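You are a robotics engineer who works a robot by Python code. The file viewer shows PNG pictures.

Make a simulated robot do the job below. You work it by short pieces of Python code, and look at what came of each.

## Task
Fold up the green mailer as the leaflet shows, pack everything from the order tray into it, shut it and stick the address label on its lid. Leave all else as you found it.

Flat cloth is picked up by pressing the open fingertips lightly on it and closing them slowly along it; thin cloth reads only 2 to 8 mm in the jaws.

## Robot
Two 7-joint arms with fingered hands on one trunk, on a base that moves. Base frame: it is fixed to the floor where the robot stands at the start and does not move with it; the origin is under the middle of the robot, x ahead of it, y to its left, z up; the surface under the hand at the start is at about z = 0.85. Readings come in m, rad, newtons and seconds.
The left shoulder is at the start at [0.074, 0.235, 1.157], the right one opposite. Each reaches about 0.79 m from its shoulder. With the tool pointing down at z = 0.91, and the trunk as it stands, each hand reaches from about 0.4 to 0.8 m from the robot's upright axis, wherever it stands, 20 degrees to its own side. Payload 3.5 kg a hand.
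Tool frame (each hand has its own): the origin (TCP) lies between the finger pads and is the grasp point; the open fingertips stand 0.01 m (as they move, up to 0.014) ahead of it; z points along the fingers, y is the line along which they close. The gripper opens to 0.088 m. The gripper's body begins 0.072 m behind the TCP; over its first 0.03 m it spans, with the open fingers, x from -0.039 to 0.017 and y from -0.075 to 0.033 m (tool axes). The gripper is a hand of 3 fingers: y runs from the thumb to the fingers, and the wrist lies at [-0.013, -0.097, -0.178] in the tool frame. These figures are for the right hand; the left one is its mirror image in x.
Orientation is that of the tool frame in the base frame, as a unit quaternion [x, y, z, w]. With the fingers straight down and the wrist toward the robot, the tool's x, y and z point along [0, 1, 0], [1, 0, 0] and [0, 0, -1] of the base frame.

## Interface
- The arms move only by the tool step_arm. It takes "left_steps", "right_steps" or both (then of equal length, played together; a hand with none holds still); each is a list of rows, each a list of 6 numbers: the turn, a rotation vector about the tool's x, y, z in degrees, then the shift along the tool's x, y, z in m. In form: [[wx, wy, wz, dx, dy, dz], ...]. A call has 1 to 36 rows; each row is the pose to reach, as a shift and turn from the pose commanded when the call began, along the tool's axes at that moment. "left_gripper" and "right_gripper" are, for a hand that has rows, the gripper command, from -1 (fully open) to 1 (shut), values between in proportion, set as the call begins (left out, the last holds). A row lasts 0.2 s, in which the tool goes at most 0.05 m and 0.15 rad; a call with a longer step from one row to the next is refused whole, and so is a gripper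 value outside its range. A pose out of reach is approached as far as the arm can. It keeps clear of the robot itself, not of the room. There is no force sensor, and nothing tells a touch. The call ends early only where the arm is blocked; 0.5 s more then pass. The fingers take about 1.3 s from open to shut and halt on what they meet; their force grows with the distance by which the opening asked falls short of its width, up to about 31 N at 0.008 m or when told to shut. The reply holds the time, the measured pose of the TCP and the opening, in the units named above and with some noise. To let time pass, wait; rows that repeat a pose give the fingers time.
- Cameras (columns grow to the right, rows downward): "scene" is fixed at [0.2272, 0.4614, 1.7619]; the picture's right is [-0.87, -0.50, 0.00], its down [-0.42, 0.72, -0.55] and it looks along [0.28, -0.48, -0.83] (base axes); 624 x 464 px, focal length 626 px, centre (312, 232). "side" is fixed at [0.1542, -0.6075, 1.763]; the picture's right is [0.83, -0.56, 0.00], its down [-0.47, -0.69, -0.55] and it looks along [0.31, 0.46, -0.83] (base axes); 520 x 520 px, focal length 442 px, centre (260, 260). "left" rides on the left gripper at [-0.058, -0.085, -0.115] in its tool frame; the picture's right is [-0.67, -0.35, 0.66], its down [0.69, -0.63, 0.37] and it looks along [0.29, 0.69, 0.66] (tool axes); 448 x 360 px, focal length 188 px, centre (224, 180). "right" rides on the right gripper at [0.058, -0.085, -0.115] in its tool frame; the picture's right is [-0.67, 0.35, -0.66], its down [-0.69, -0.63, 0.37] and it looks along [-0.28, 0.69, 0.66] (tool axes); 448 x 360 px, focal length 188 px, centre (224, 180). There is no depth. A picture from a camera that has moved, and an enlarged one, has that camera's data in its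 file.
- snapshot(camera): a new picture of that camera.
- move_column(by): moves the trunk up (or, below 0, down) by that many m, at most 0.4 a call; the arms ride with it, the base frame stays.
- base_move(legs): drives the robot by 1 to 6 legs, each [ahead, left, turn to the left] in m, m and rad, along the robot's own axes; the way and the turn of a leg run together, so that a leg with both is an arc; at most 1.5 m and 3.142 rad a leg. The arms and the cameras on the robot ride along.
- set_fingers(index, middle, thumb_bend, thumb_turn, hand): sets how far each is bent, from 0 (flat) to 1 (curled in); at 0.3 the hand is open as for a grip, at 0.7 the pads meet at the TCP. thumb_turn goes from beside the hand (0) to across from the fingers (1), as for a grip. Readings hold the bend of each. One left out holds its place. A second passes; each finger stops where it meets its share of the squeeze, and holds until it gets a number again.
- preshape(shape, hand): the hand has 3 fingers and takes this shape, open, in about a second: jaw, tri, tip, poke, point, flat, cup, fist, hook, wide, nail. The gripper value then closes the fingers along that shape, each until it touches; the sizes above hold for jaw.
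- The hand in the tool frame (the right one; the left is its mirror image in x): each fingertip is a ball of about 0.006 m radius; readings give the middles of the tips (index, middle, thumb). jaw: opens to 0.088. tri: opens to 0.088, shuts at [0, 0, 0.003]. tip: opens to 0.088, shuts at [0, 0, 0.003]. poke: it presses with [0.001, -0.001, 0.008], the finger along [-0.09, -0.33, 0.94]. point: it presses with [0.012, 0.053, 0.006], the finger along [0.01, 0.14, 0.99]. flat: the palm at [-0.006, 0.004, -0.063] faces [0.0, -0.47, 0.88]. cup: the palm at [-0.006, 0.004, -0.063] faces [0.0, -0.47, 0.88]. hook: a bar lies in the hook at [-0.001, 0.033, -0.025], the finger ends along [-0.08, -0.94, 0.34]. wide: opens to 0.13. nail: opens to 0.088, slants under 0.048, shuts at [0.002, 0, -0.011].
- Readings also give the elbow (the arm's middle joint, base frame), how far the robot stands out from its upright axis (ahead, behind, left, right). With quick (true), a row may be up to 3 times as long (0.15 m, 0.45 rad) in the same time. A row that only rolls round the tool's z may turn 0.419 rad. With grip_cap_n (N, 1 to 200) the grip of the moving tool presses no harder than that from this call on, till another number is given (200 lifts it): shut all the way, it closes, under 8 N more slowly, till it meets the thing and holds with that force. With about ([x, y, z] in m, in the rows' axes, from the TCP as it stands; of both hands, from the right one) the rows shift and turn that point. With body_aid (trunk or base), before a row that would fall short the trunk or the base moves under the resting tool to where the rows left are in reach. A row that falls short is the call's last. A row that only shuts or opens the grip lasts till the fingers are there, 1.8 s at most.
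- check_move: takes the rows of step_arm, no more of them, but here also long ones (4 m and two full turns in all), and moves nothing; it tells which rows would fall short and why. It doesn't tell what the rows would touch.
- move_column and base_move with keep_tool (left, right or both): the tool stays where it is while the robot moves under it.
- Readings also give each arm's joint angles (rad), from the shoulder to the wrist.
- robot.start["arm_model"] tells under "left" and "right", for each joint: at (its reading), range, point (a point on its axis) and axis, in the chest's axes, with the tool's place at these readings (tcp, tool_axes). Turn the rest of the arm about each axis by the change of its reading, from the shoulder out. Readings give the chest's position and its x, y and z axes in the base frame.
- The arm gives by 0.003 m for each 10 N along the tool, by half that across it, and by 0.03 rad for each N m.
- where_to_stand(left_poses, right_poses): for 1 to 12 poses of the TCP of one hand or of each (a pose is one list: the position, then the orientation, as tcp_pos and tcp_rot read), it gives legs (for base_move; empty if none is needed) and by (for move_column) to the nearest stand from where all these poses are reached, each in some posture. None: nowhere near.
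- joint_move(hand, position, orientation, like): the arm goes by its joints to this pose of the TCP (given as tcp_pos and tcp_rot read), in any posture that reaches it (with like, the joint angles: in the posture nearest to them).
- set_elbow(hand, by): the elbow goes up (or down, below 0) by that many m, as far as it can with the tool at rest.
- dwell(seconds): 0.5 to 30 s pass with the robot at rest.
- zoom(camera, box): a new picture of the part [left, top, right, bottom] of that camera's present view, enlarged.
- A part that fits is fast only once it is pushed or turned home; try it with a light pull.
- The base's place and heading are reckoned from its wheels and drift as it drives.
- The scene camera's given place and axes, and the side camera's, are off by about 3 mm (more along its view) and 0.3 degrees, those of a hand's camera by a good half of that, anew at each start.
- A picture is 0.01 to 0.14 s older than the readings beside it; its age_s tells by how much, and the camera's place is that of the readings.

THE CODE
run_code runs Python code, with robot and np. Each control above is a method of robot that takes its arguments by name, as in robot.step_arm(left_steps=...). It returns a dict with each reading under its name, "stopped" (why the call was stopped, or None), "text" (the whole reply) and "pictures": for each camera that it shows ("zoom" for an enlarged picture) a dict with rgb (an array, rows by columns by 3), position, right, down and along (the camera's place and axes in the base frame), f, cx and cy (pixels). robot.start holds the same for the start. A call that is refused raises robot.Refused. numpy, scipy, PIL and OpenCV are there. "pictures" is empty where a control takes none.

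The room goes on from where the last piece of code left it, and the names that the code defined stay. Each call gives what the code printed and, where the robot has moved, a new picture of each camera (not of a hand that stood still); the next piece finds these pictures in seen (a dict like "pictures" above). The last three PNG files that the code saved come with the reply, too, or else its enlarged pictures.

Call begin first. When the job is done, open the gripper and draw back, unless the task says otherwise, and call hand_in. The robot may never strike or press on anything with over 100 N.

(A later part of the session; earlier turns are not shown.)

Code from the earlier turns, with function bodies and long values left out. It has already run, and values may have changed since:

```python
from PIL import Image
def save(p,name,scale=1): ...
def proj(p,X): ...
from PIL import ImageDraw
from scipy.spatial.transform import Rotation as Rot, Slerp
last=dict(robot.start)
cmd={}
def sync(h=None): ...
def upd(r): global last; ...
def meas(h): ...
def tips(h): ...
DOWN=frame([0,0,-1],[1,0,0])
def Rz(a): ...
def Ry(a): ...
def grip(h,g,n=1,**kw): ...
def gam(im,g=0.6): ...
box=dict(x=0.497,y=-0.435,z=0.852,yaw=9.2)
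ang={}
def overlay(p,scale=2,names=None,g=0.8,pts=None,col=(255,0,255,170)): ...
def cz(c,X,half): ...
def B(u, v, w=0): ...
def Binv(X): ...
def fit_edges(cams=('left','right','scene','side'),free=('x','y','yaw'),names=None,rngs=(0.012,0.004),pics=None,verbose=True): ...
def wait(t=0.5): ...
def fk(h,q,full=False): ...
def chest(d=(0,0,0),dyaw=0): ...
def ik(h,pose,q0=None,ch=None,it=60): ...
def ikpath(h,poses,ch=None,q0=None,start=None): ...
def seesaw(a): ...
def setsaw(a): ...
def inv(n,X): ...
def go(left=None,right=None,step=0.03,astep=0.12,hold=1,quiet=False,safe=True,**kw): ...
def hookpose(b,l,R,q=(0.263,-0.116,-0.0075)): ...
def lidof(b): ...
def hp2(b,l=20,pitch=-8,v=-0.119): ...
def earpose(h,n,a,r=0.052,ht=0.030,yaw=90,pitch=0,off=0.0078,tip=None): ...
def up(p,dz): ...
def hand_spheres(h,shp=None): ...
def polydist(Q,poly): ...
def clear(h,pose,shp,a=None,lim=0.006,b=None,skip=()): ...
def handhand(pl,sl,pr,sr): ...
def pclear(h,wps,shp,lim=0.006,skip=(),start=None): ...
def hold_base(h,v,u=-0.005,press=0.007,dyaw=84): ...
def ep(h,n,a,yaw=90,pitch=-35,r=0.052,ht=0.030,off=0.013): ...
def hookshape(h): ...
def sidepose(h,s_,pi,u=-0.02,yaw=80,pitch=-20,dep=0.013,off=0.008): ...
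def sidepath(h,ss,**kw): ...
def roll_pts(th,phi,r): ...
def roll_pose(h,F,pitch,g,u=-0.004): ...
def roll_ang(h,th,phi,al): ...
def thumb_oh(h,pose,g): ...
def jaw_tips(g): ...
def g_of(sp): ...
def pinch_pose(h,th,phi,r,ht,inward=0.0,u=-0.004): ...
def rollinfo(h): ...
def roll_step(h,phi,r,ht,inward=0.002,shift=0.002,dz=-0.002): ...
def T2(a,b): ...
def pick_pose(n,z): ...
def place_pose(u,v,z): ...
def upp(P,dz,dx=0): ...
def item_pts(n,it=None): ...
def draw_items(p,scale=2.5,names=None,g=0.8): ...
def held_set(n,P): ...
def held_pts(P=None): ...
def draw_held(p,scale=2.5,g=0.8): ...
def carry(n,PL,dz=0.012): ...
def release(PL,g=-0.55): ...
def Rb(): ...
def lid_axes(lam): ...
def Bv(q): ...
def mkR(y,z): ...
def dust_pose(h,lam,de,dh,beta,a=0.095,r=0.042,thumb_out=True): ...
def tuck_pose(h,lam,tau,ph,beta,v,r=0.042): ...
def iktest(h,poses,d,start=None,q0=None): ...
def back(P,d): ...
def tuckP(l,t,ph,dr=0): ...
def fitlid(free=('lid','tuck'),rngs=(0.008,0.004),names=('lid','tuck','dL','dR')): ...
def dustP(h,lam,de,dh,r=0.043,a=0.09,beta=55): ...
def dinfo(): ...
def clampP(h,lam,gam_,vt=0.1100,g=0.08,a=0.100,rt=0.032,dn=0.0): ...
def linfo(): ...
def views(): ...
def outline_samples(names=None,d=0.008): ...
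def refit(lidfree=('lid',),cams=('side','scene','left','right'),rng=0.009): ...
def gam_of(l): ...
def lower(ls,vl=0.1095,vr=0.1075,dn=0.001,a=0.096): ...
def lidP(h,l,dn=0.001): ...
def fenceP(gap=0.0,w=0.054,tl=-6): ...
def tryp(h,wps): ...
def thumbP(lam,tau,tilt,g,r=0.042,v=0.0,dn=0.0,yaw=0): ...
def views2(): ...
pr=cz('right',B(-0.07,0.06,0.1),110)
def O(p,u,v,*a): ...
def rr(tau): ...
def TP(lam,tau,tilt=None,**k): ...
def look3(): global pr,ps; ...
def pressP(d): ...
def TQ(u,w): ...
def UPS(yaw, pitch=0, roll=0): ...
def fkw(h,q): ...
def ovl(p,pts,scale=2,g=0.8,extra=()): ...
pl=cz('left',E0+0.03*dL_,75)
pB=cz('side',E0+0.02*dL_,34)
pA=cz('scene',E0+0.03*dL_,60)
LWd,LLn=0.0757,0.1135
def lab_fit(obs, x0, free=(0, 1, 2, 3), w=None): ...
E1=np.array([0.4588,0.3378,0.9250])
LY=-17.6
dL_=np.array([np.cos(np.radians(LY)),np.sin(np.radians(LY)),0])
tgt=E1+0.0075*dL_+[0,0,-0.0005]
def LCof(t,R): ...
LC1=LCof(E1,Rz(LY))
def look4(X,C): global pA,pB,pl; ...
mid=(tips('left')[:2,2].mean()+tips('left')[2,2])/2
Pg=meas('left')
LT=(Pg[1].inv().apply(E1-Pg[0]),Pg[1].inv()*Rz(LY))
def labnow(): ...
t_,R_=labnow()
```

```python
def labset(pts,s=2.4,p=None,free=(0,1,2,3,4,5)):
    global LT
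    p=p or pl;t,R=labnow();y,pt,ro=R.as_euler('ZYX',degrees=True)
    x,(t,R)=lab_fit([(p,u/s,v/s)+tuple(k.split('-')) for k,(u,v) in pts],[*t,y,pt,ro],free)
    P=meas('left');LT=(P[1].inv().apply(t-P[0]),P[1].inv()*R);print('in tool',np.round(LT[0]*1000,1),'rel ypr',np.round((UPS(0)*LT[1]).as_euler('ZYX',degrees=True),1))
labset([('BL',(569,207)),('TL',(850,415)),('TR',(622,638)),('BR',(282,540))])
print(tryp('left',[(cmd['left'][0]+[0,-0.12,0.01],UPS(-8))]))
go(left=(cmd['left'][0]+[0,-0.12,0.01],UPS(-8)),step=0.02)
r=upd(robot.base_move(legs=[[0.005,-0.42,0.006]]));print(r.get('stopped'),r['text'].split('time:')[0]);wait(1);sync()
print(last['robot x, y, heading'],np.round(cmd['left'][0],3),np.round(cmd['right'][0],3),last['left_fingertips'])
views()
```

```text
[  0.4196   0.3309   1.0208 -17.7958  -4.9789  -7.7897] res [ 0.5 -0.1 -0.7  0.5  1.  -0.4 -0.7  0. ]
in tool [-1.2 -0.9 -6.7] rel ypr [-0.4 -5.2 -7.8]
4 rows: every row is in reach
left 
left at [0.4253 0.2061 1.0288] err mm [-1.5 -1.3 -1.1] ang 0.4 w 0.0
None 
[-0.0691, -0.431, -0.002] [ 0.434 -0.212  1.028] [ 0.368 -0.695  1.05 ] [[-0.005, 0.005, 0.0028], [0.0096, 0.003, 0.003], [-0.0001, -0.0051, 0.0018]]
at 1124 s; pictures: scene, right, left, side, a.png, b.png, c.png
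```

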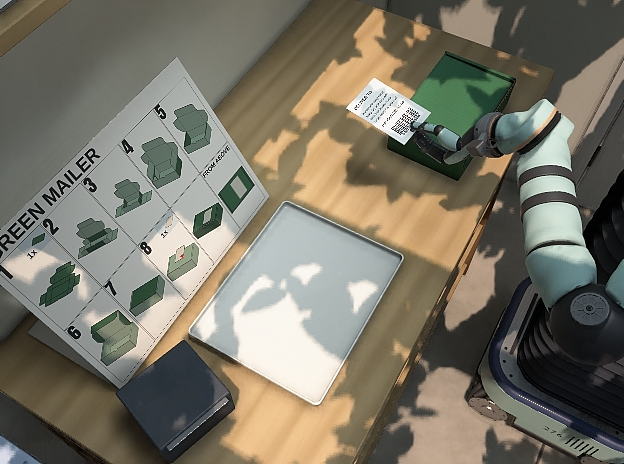

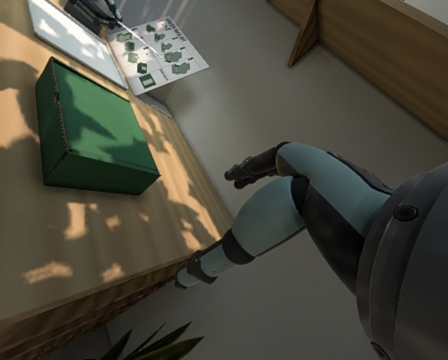

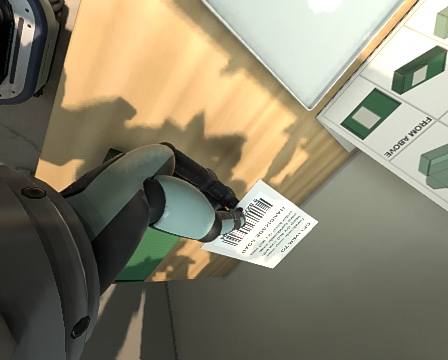

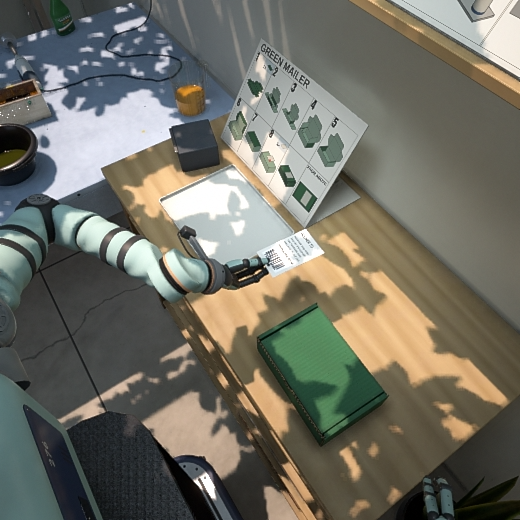

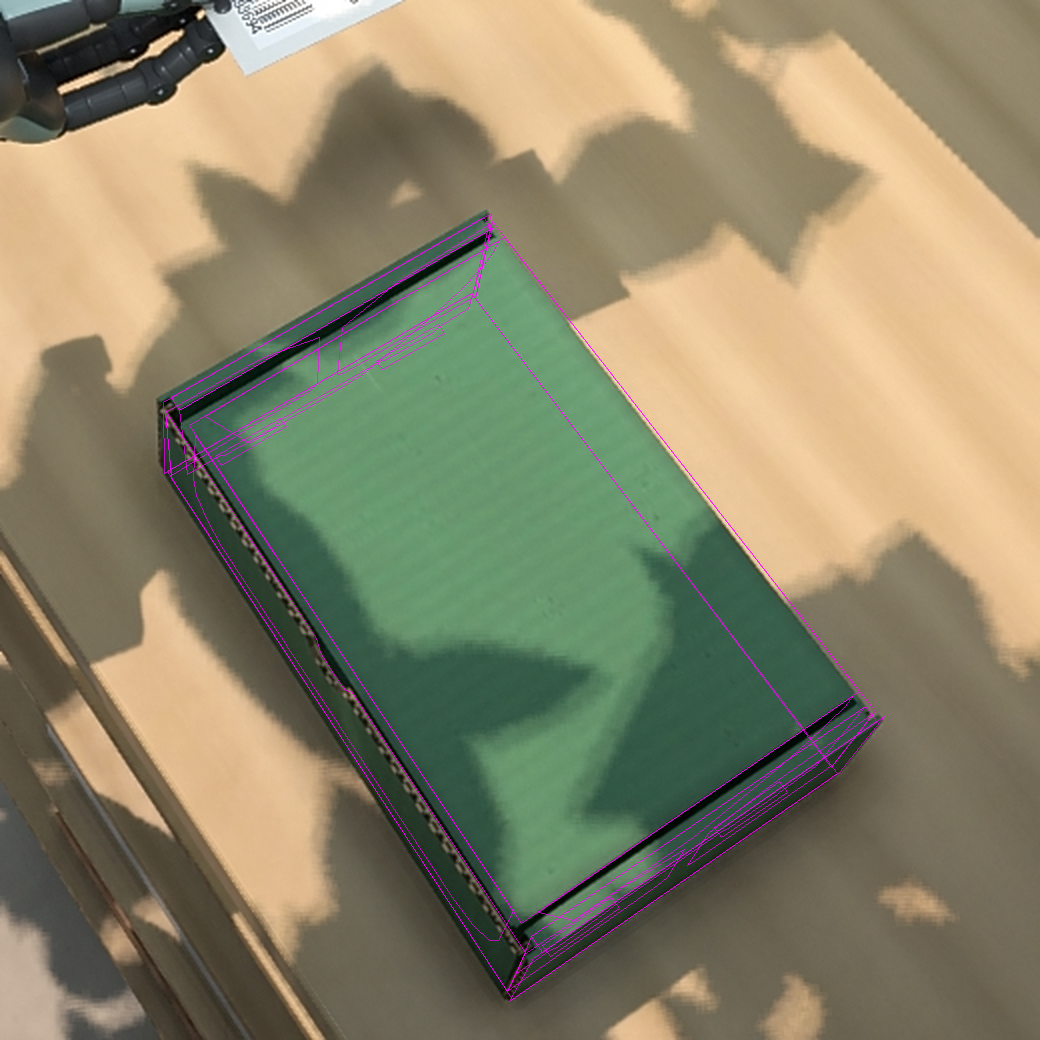

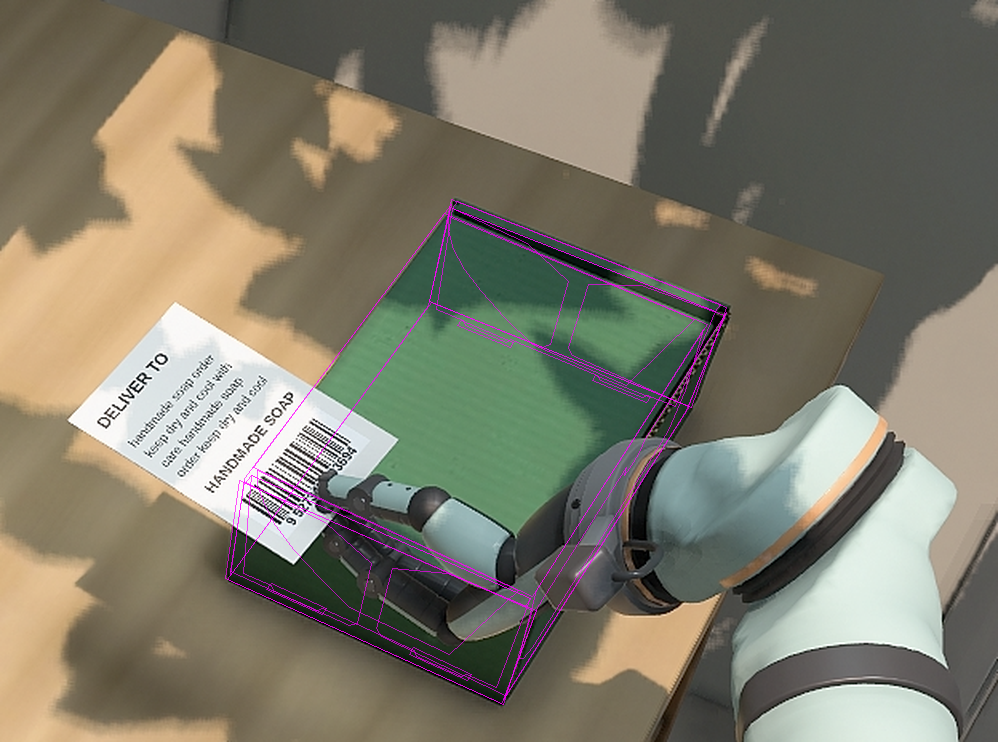

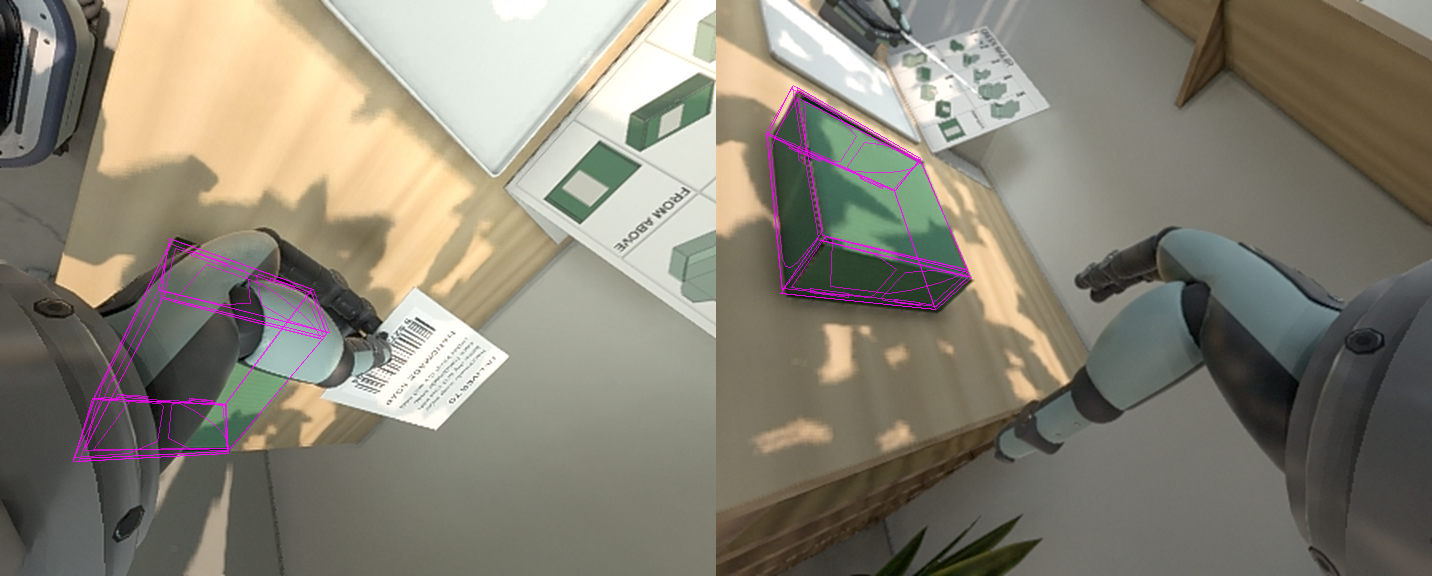

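```python
UF=0.058;WF=0.0702
def labP(th=15,gap=0.0,du=0,dv=0,dyaw=0,droll=0):
    R=Rb()*Rz(dyaw)*Rot.from_euler('y',th,degrees=True)*Rot.from_euler('x',droll,degrees=True)
    t=B(UF+du,dv,WF+gap)-R.apply([LLn,0,0]);Rt=R*LT[1].inv()
    return (t-Rt.apply(LT[0]),Rt)
print(clear('left',labP(),'closed',lim=0.015))
def holdP(u,w,v=0.0,g=0.3,tilt=0,lean=10):
    half,z=jaw_tips(g);R=Rb()*Rot.from_euler('y',-lean,degrees=True)*Rz(90-np.degrees(np.arctan(0.005/(2*half))))*Ry(-tilt)*DOWN
    return (B(u,v,w+0.006)-R.apply([0.0025,0,0.003]),R)
PH=holdP(0.047,0.0732);half=jaw_tips(0.3)[0]
print([np.round(Binv(PH[0]+PH[1].apply(t))*1000,1) for t in ([0.005,half,0.003],[-0.009,half,0.003],[0,-half,0.003])],handhand(labP(),'closed',PH,0.03))
wl=[(labP(gap=0.07)[0]+[0,0.05,0],labP()[1]),labP(gap=0.02)]
wr=[(PH[0]+[-0.01,-0.15,0.08],PH[1]),(PH[0]+[0.0,-0.06,0.06],PH[1])]
print(tryp('left',wl+[labP(),back(labP(),0.05)]),tryp('right',wr+[PH]))
pclear('left',wl,'closed',lim=0.012);pclear('right',wr,'open',lim=0.012)
```

```text
middle-front:4 middle-lid:9 middle-tuck:9
[array([47. , 21.9, 79.2]), array([60.7, 20.3, 81.6]), array([ 47. , -21.9,  79.2])] flange/camera 61 mm
9 rows: every row is in reach
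left  13 rows: every row is in reach
right 
left path clear
right path clear
at 1127 s; pictures: scene, side
```

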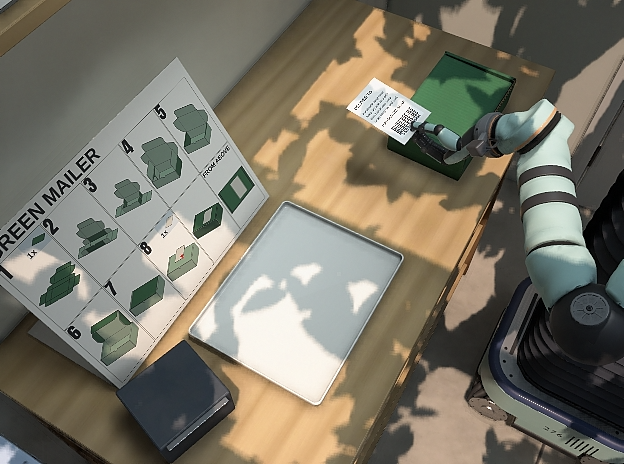

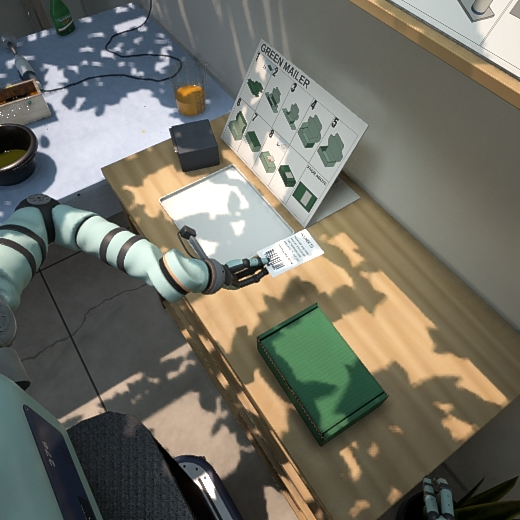

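```python
go(left=wl[0],step=0.025,astep=0.08);go(left=wl[1],step=0.012)
go(right=wr[0],right_gripper=0.3);wait(1)
def look5():
    global pl,pB,pA,pr
    t_,R_=labnow();C=LCof(t_,R_);X=B(0,0,0.08)
    pl=cz('left',t_+R_.apply([0.05,0,0]),110);pB=cz('side',X,62);pA=cz('scene',X,70);pr=cz('right',X,110)
    def both(p,s):
        im=Image.fromarray(overlay(p,s,names=['lid','pL','pR','front'],g=0.8,col=(255,255,0,150)));d=ImageDraw.Draw(im,'RGBA');uv=proj(p,C)*s
        d.line([tuple(q) for q in uv]+[tuple(uv[0])],fill=(255,0,255,200),width=1);return np.array(im)
    save(both(pB,2),'a.png');save(both(pA,1.8),'b.png');save(np.hstack([both(pl,2),both(pr,2)]),'c.png')
    print('label corners (u,v,w)',np.round([Binv(c)*1000 for c in C],1).tolist(),last['left_fingertips'])
look5()
```

```text
left at [ 0.3756 -0.3601  1.0189] err mm [-1.3  0.8  1.1] ang 0.4 w 0.0
left at [ 0.3759 -0.4099  0.9683] err mm [-1.   1.   0.5] ang 0.2 w 0.0
right at [ 0.4618 -0.5642  1.0127] err mm [ 0.3 -0.5 -1.4] ang 0.1 w 0.0309
label corners (u,v,w) [[57.3, 38.9, 90.9], [57.1, -36.8, 90.9], [-52.6, -36.5, 120.1], [-52.4, 39.2, 120.1]] [[-0.005, 0.005, 0.0028], [0.0096, 0.003, 0.003], [-0.0001, -0.0051, 0.0018]]
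at 1138 s; pictures: scene, right, left, side, a.png, b.png, c.png
```

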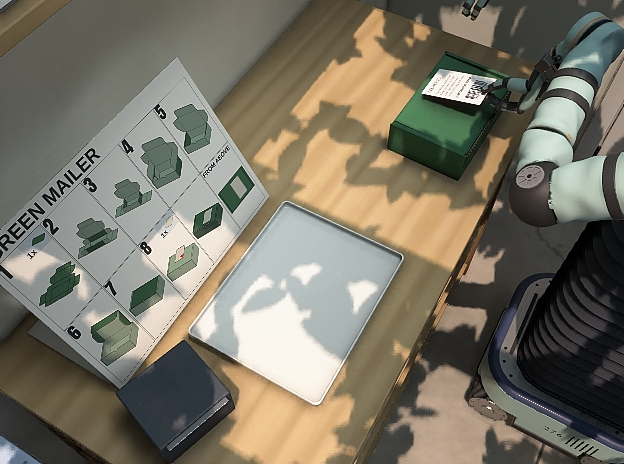

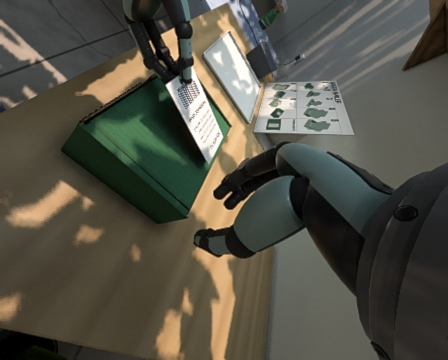

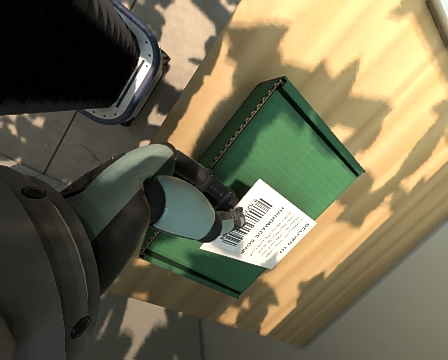

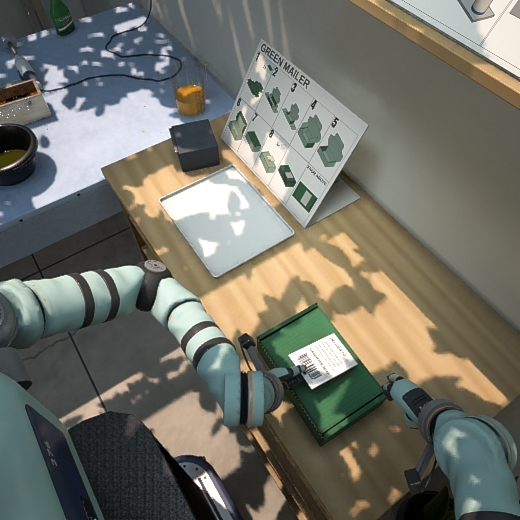

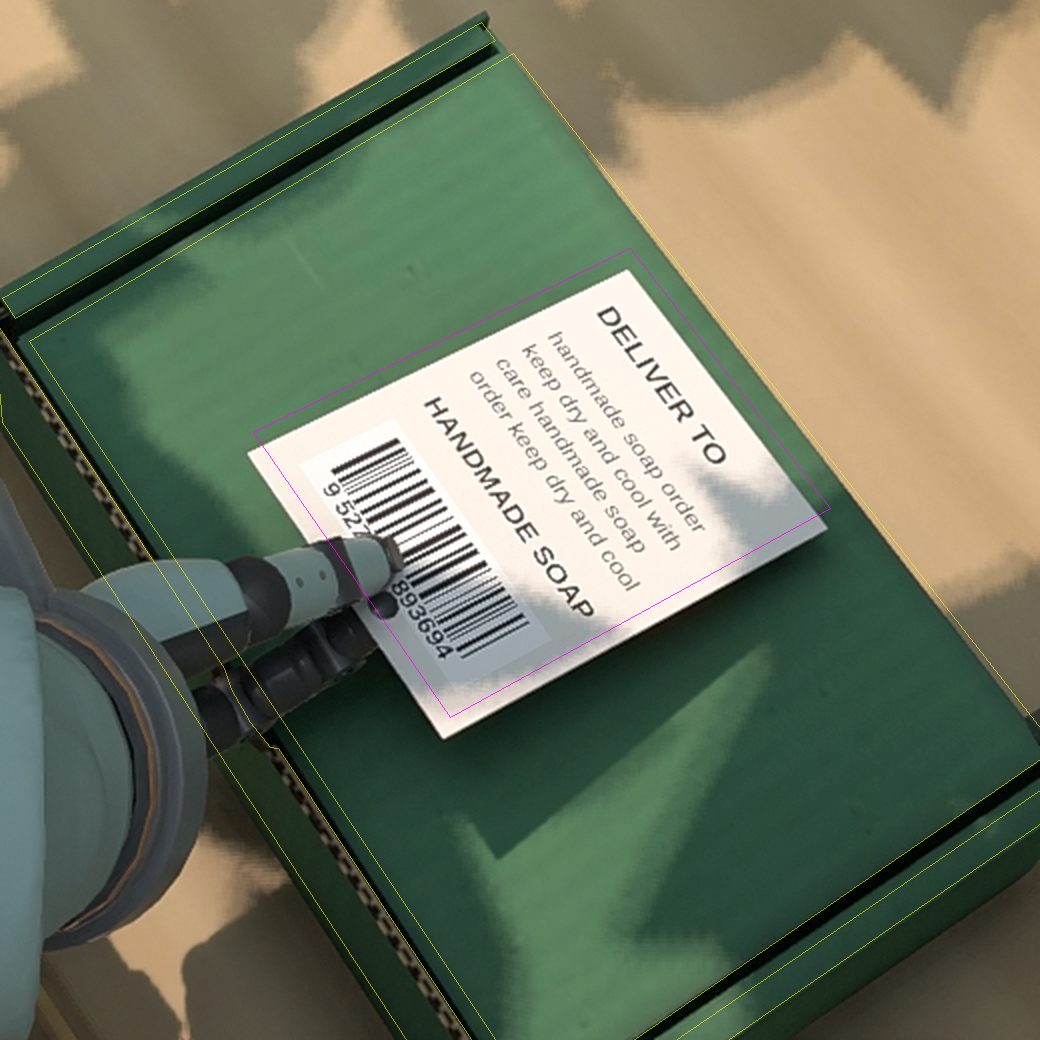

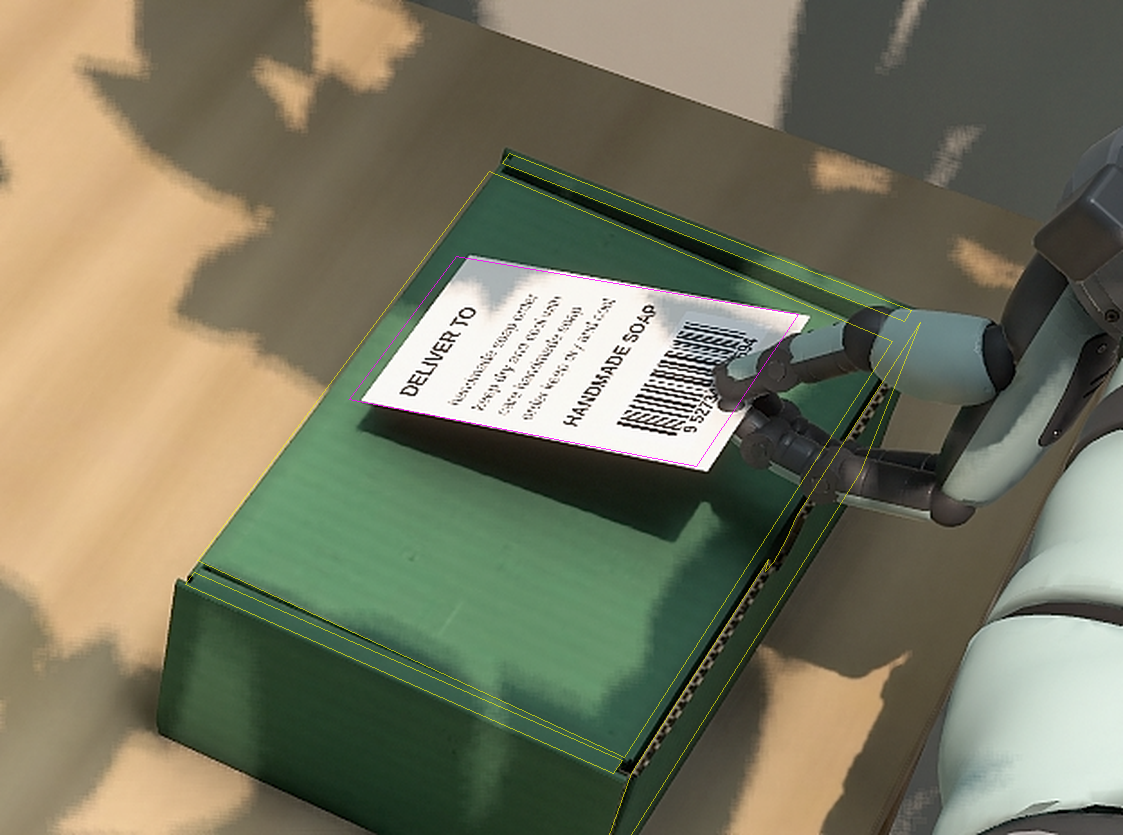

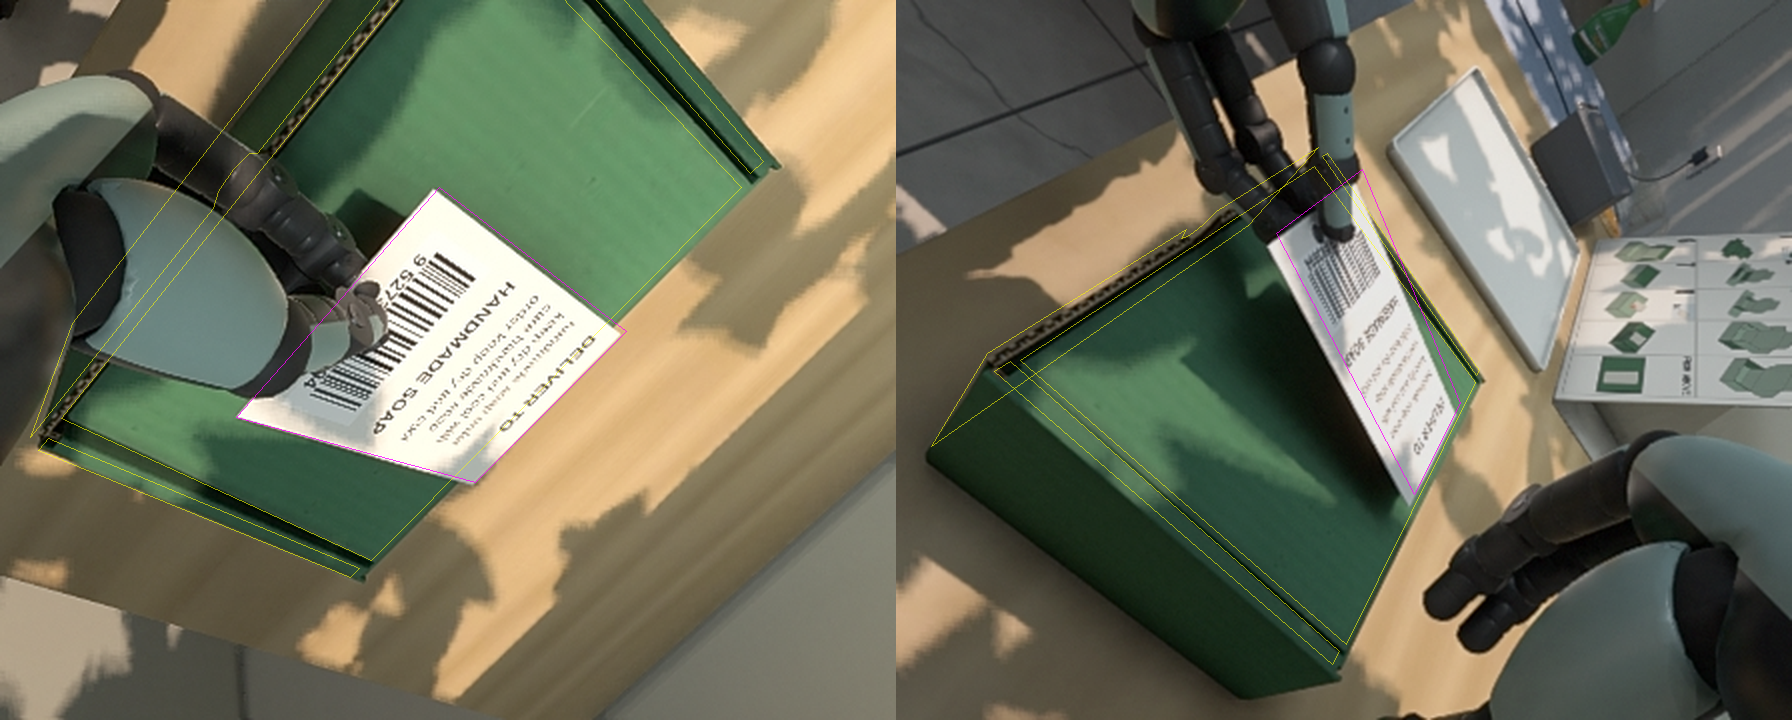

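```python
b0=dict(box);a0=dict(ang)
fit_edges(pics=[cz('side',B(0,0,0.06),90),cz('scene',B(0,0,0.06),90)],names='solid',rngs=(0.005,0.003));bF=dict(box)
obs=[(pB,u/2,v/2,k) for k,(u,v) in dict(TL=(628,269),TR=(828,528),BR=(443,738),BL=(247,453)).items()]+[(pA,u/1.8,v/1.8,k) for k,(u,v) in dict(TL=(362,402),TR=(468,255),BR=(809,316),BL=(708,471)).items()]
t_,R_=labnow();x,(tF,RF)=lab_fit(obs,[*t_,*R_.as_euler('ZYX',degrees=True)],(0,1,2,3,4,5))
print('fixed frame: label corners',np.round([Binv(c)*1000 for c in LCof(tF,RF)],1).tolist())
box.update(b0)
fit_edges(pics=[cz('left',B(0,0,0.06),130),cz('right',B(0,0,0.06),130)],names='solid',rngs=(0.007,0.004,0.003));bR=dict(box)
print('robot frame: label corners',np.round([Binv(c)*1000 for c in LCof(t_,R_)],1).tolist())
```

```text
{'x': 0.4217, 'y': -0.411, 'z': 0.8515, 'yaw': -2.4731, 'pitch': 0.0} {'front': 88.1, 'back': 90.3, 'lid': 91.3, 'feR': 90, 'beR': 90, 'feL': 90, 'beL': 90, 'sL': 90, 'pL': 90, 'iL': 90, 'sR': 90, 'pR': 90, 'iR': 90, 'tuck': 87, 'dL': 88, 'dR': 88} med 0.23 [41, 41]
[ 0.367  -0.4109  0.9696 -2.557  14.5897 -1.0931] res [-0.2 -0.   0.  -0.2  0.5 -0.1  0.2 -0.  -0.1 -0.1  0.4  0.2  0.4  0.1
 -0.2  0.2]
fixed frame: label corners [[55.0, 35.5, 88.9], [55.3, -40.2, 90.3], [-54.5, -40.1, 118.8], [-54.8, 35.6, 117.4]]
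{'x': 0.43, 'y': -0.4101, 'z': 0.8515, 'yaw': -2.0554, 'pitch': 0.0} {'front': 88.1, 'back': 90.3, 'lid': 91.3, 'feR': 90, 'beR': 90, 'feL': 90, 'beL': 90, 'sL': 90, 'pL': 90, 'iL': 90, 'sR': 90, 'pR': 90, 'iR': 90, 'tuck': 87, 'dL': 88, 'dR': 88} med 0.61 [45, 21]
robot frame: label corners [[49.9, 37.1, 90.9], [49.6, -38.6, 90.9], [-60.0, -38.3, 120.1], [-59.8, 37.4, 120.1]]
at 1138 s; pictures: 1736_zoom.png, 1738_zoom.png, 1740_zoom.png
```

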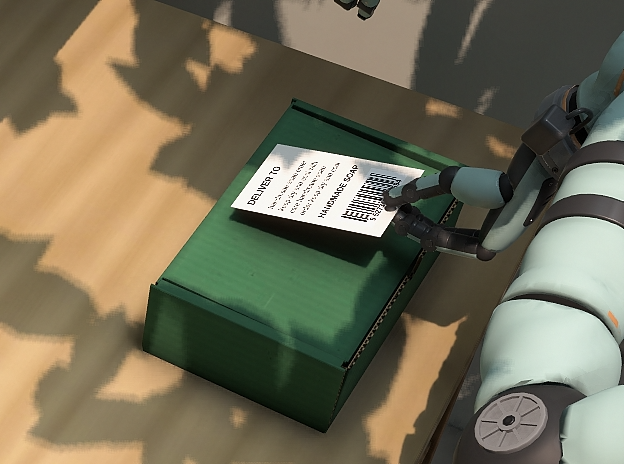

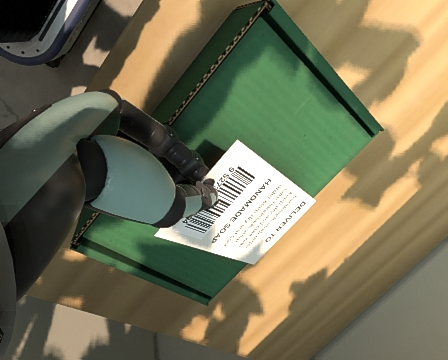

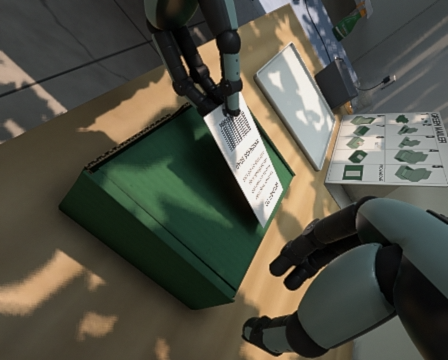

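```python
cR=t_+R_.apply([LLn/2,0,0]);cF=tF+RF.apply([LLn/2,0,0]);OFF=cR-cF;dyw=R_.as_euler('ZYX',degrees=True)[0]-x[3];print('robot-fixed',np.round(OFF*1000,1),dyw)
box.update(bF);box['x']+=OFF[0];box['y']+=OFF[1];box['yaw']+=dyw
errL=meas('left')[0]-cmd['left'][0]
def labC(**k):
    P=labP(droll=0.7,**k);return (P[0]-0.7*errL,P[1])
go(left=labC(gap=0.012),step=0.004);go(left=labC(gap=0.005),step=0.003,hold=2);wait(1)
def look6():
    global pl,pB,pA,pr
    t_,R_=labnow();C=LCof(t_,R_);X=B(0.005,0,0.08)
    pl=cz('left',t_+R_.apply([0.05,0,0]),80);pB=cz('side',X,48);pA=cz('scene',X,55);pr=cz('right',X,80)
    T=np.array([B(UF,LWd/2,WF),B(UF,-LWd/2,WF),B(UF-LLn,-LWd/2,WF-0.0026),B(UF-LLn,LWd/2,WF-0.0026)])
    def both(p,s,o):
        im=Image.fromarray(gam(p,0.8));im=im.resize((int(im.width*s),int(im.height*s)),Image.LANCZOS);d=ImageDraw.Draw(im,'RGBA')
        for Q,col in ((C-o,(255,0,255,200)),(T-o*[1,1,0],(255,255,0,200))):
            uv=proj(p,Q)*s;d.line([tuple(q) for q in uv]+[tuple(uv[0])],fill=col,width=1)
        return np.array(im)
    save(both(pB,2,OFF),'a.png');save(both(pA,1.8,OFF),'b.png');save(np.hstack([both(pl,2,0*OFF),both(pr,2,0*OFF)]),'c.png')
    print('label corners (u,v,w)',np.round([Binv(c)*1000 for c in C],1).tolist(),last['left_fingertips'])
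look6()
```

```text
robot-fixed [3.1 2.8 1.7] 0.2996882770855458
left at [ 0.3796 -0.4075  0.9599] err mm [-0.1  0.9  0.5] ang 0.3 w 0.0
left at [ 0.3784 -0.4093  0.9534] err mm [-1.3 -0.9  1. ] ang 0.3 w 0.0
label corners (u,v,w) [[57.4, 36.0, 75.7], [57.1, -39.7, 75.1], [-52.3, -39.6, 105.0], [-52.1, 36.1, 105.7]] [[-0.005, 0.005, 0.0028], [0.0096, 0.003, 0.003], [-0.0001, -0.0051, 0.0018]]
at 1141 s; pictures: scene, left, side, a.png, b.png, c.png
```

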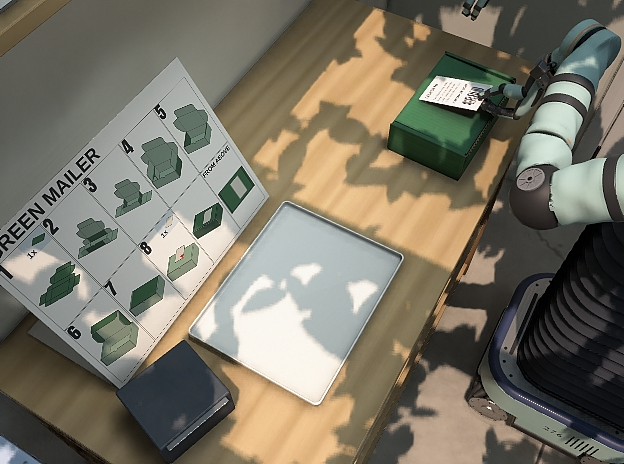

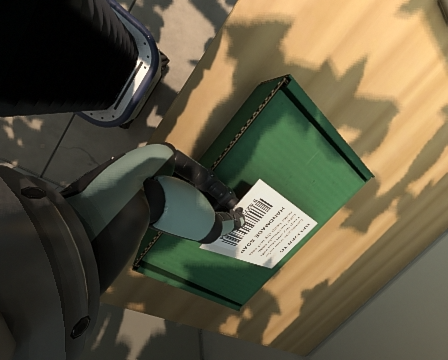

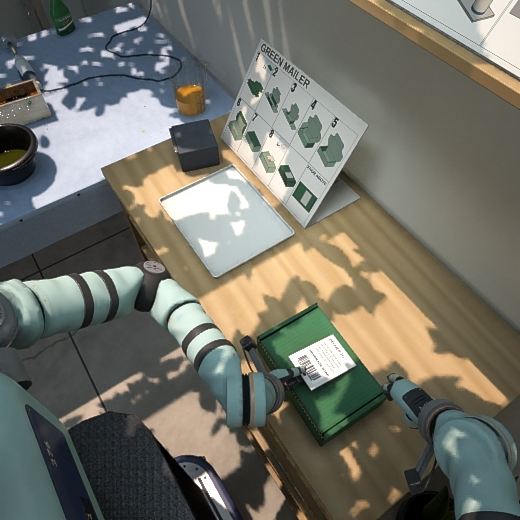

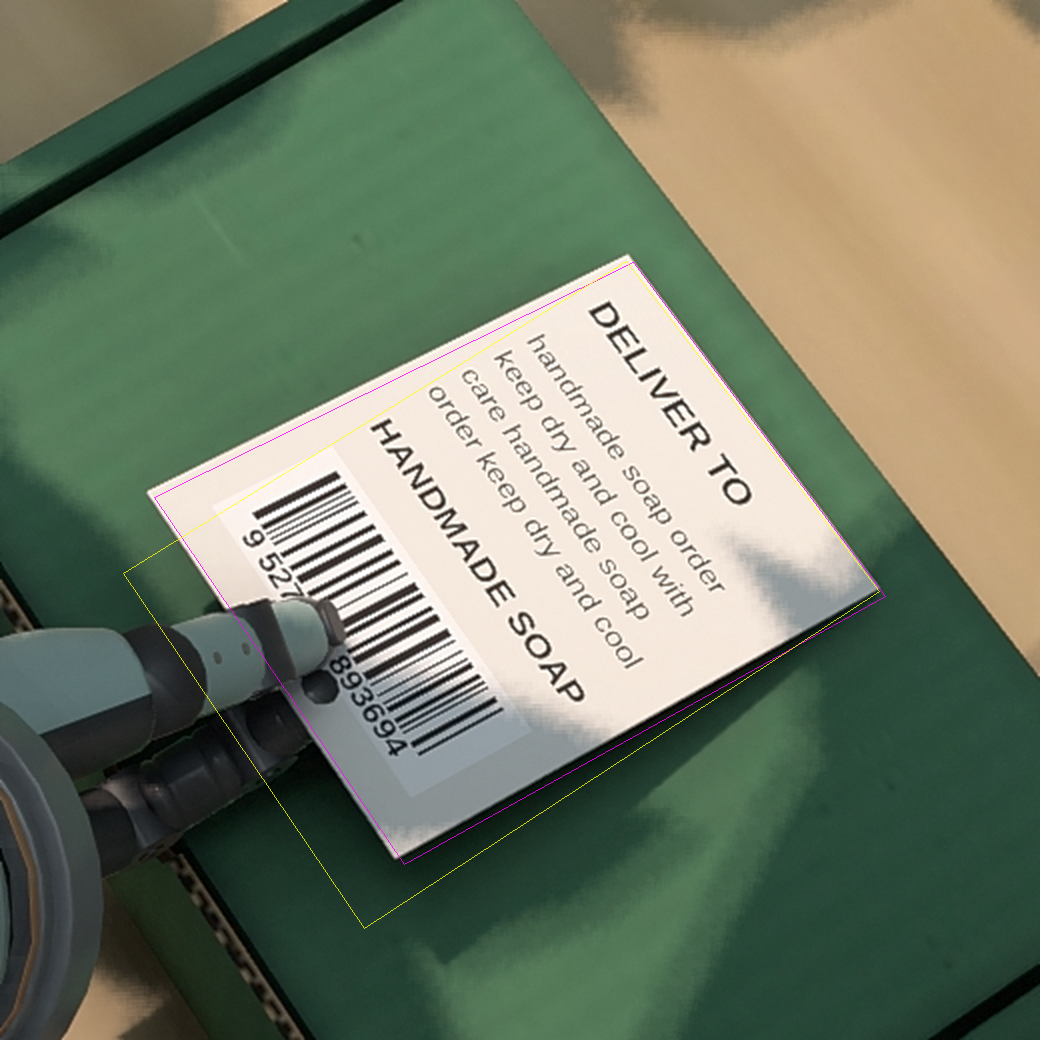

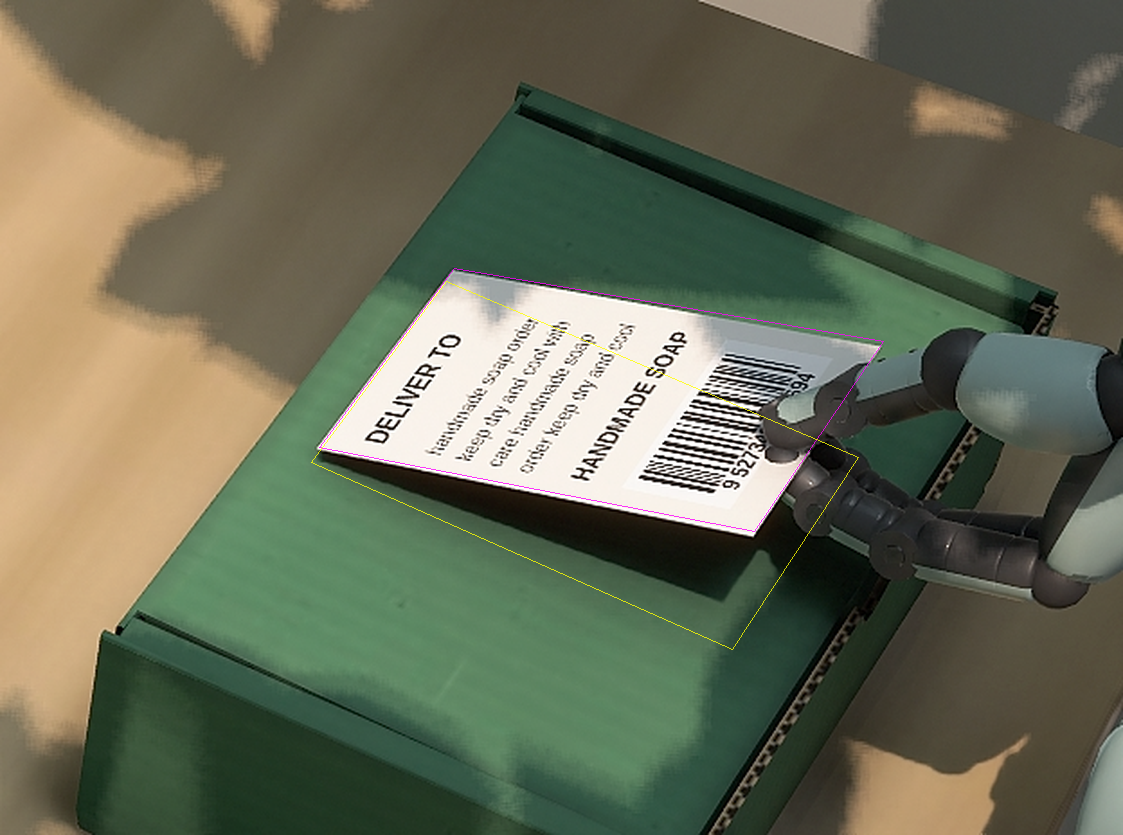

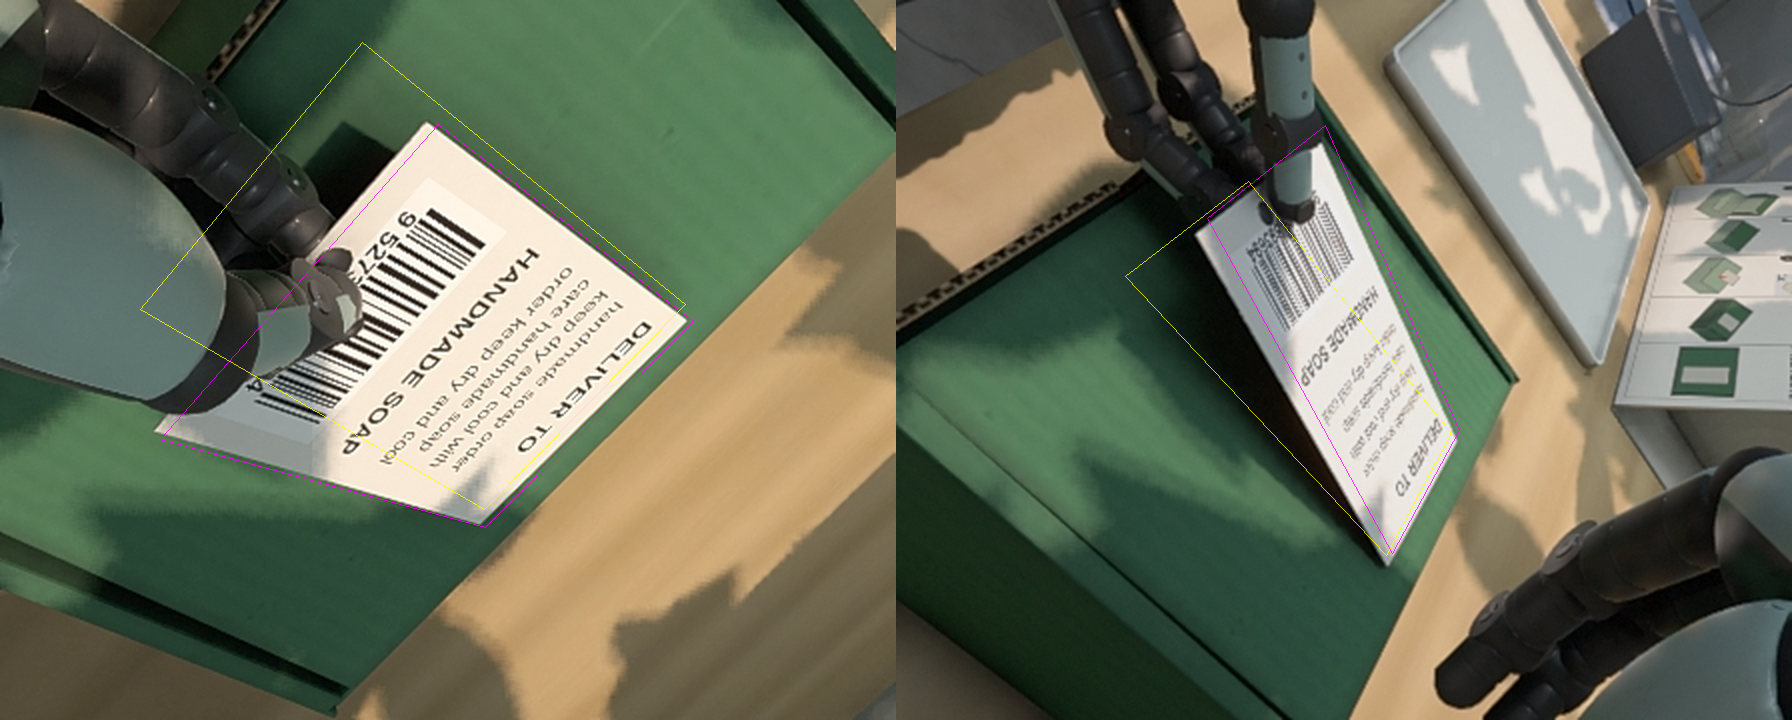

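```python
go(left=labC(gap=0.0015,du=0.0005,dv=0.0008),step=0.002,hold=2)
PH=holdP(0.047,0.0702+0.0017+0.003+0.006)
wr=[(PH[0]+[0.0,-0.05,0.045],PH[1]),(PH[0]+[0,0,0.02],PH[1]),PH]
print([handhand(cmd['left'],'closed',w,0.03) for w in wr])
go(right=wr[:2],step=0.02);go(right=wr[2],step=0.005,hold=2);wait(0.5)
rollinfo('right');look6()
```

```text
left at [ 0.3792 -0.4062  0.951 ] err mm [-1.1  1.4  2.1] ang 0.3 w 0.0
['thumbtip/indextip 85 mm', 'flange/camera 58 mm', 'flange/camera 58 mm']
right at [ 0.4756 -0.4134  0.9611] err mm [ 1.9 -3.  -0.7] ang 0.3 w 0.0309
right at [ 0.4755 -0.413   0.9418] err mm [ 1.8 -2.6  0. ] ang 0.2 w 0.0309
right tips (u,v,w) mm [[49.2, 17.7, 87.1], [62.8, 18.1, 89.2], [49.5, -25.0, 86.8]] tool [[20.2, 3.0], [22.1, 3.3], [-22.2, 3.3]]
label corners (u,v,w) [[58.0, 39.2, 73.0], [57.8, -36.5, 72.3], [-51.7, -36.6, 102.0], [-51.6, 39.1, 102.7]] [[-0.005, 0.005, 0.0028], [0.0096, 0.003, 0.003], [-0.0001, -0.0051, 0.0018]]
at 1146 s; pictures: scene, right, left, side, a.png, b.png, c.png
```

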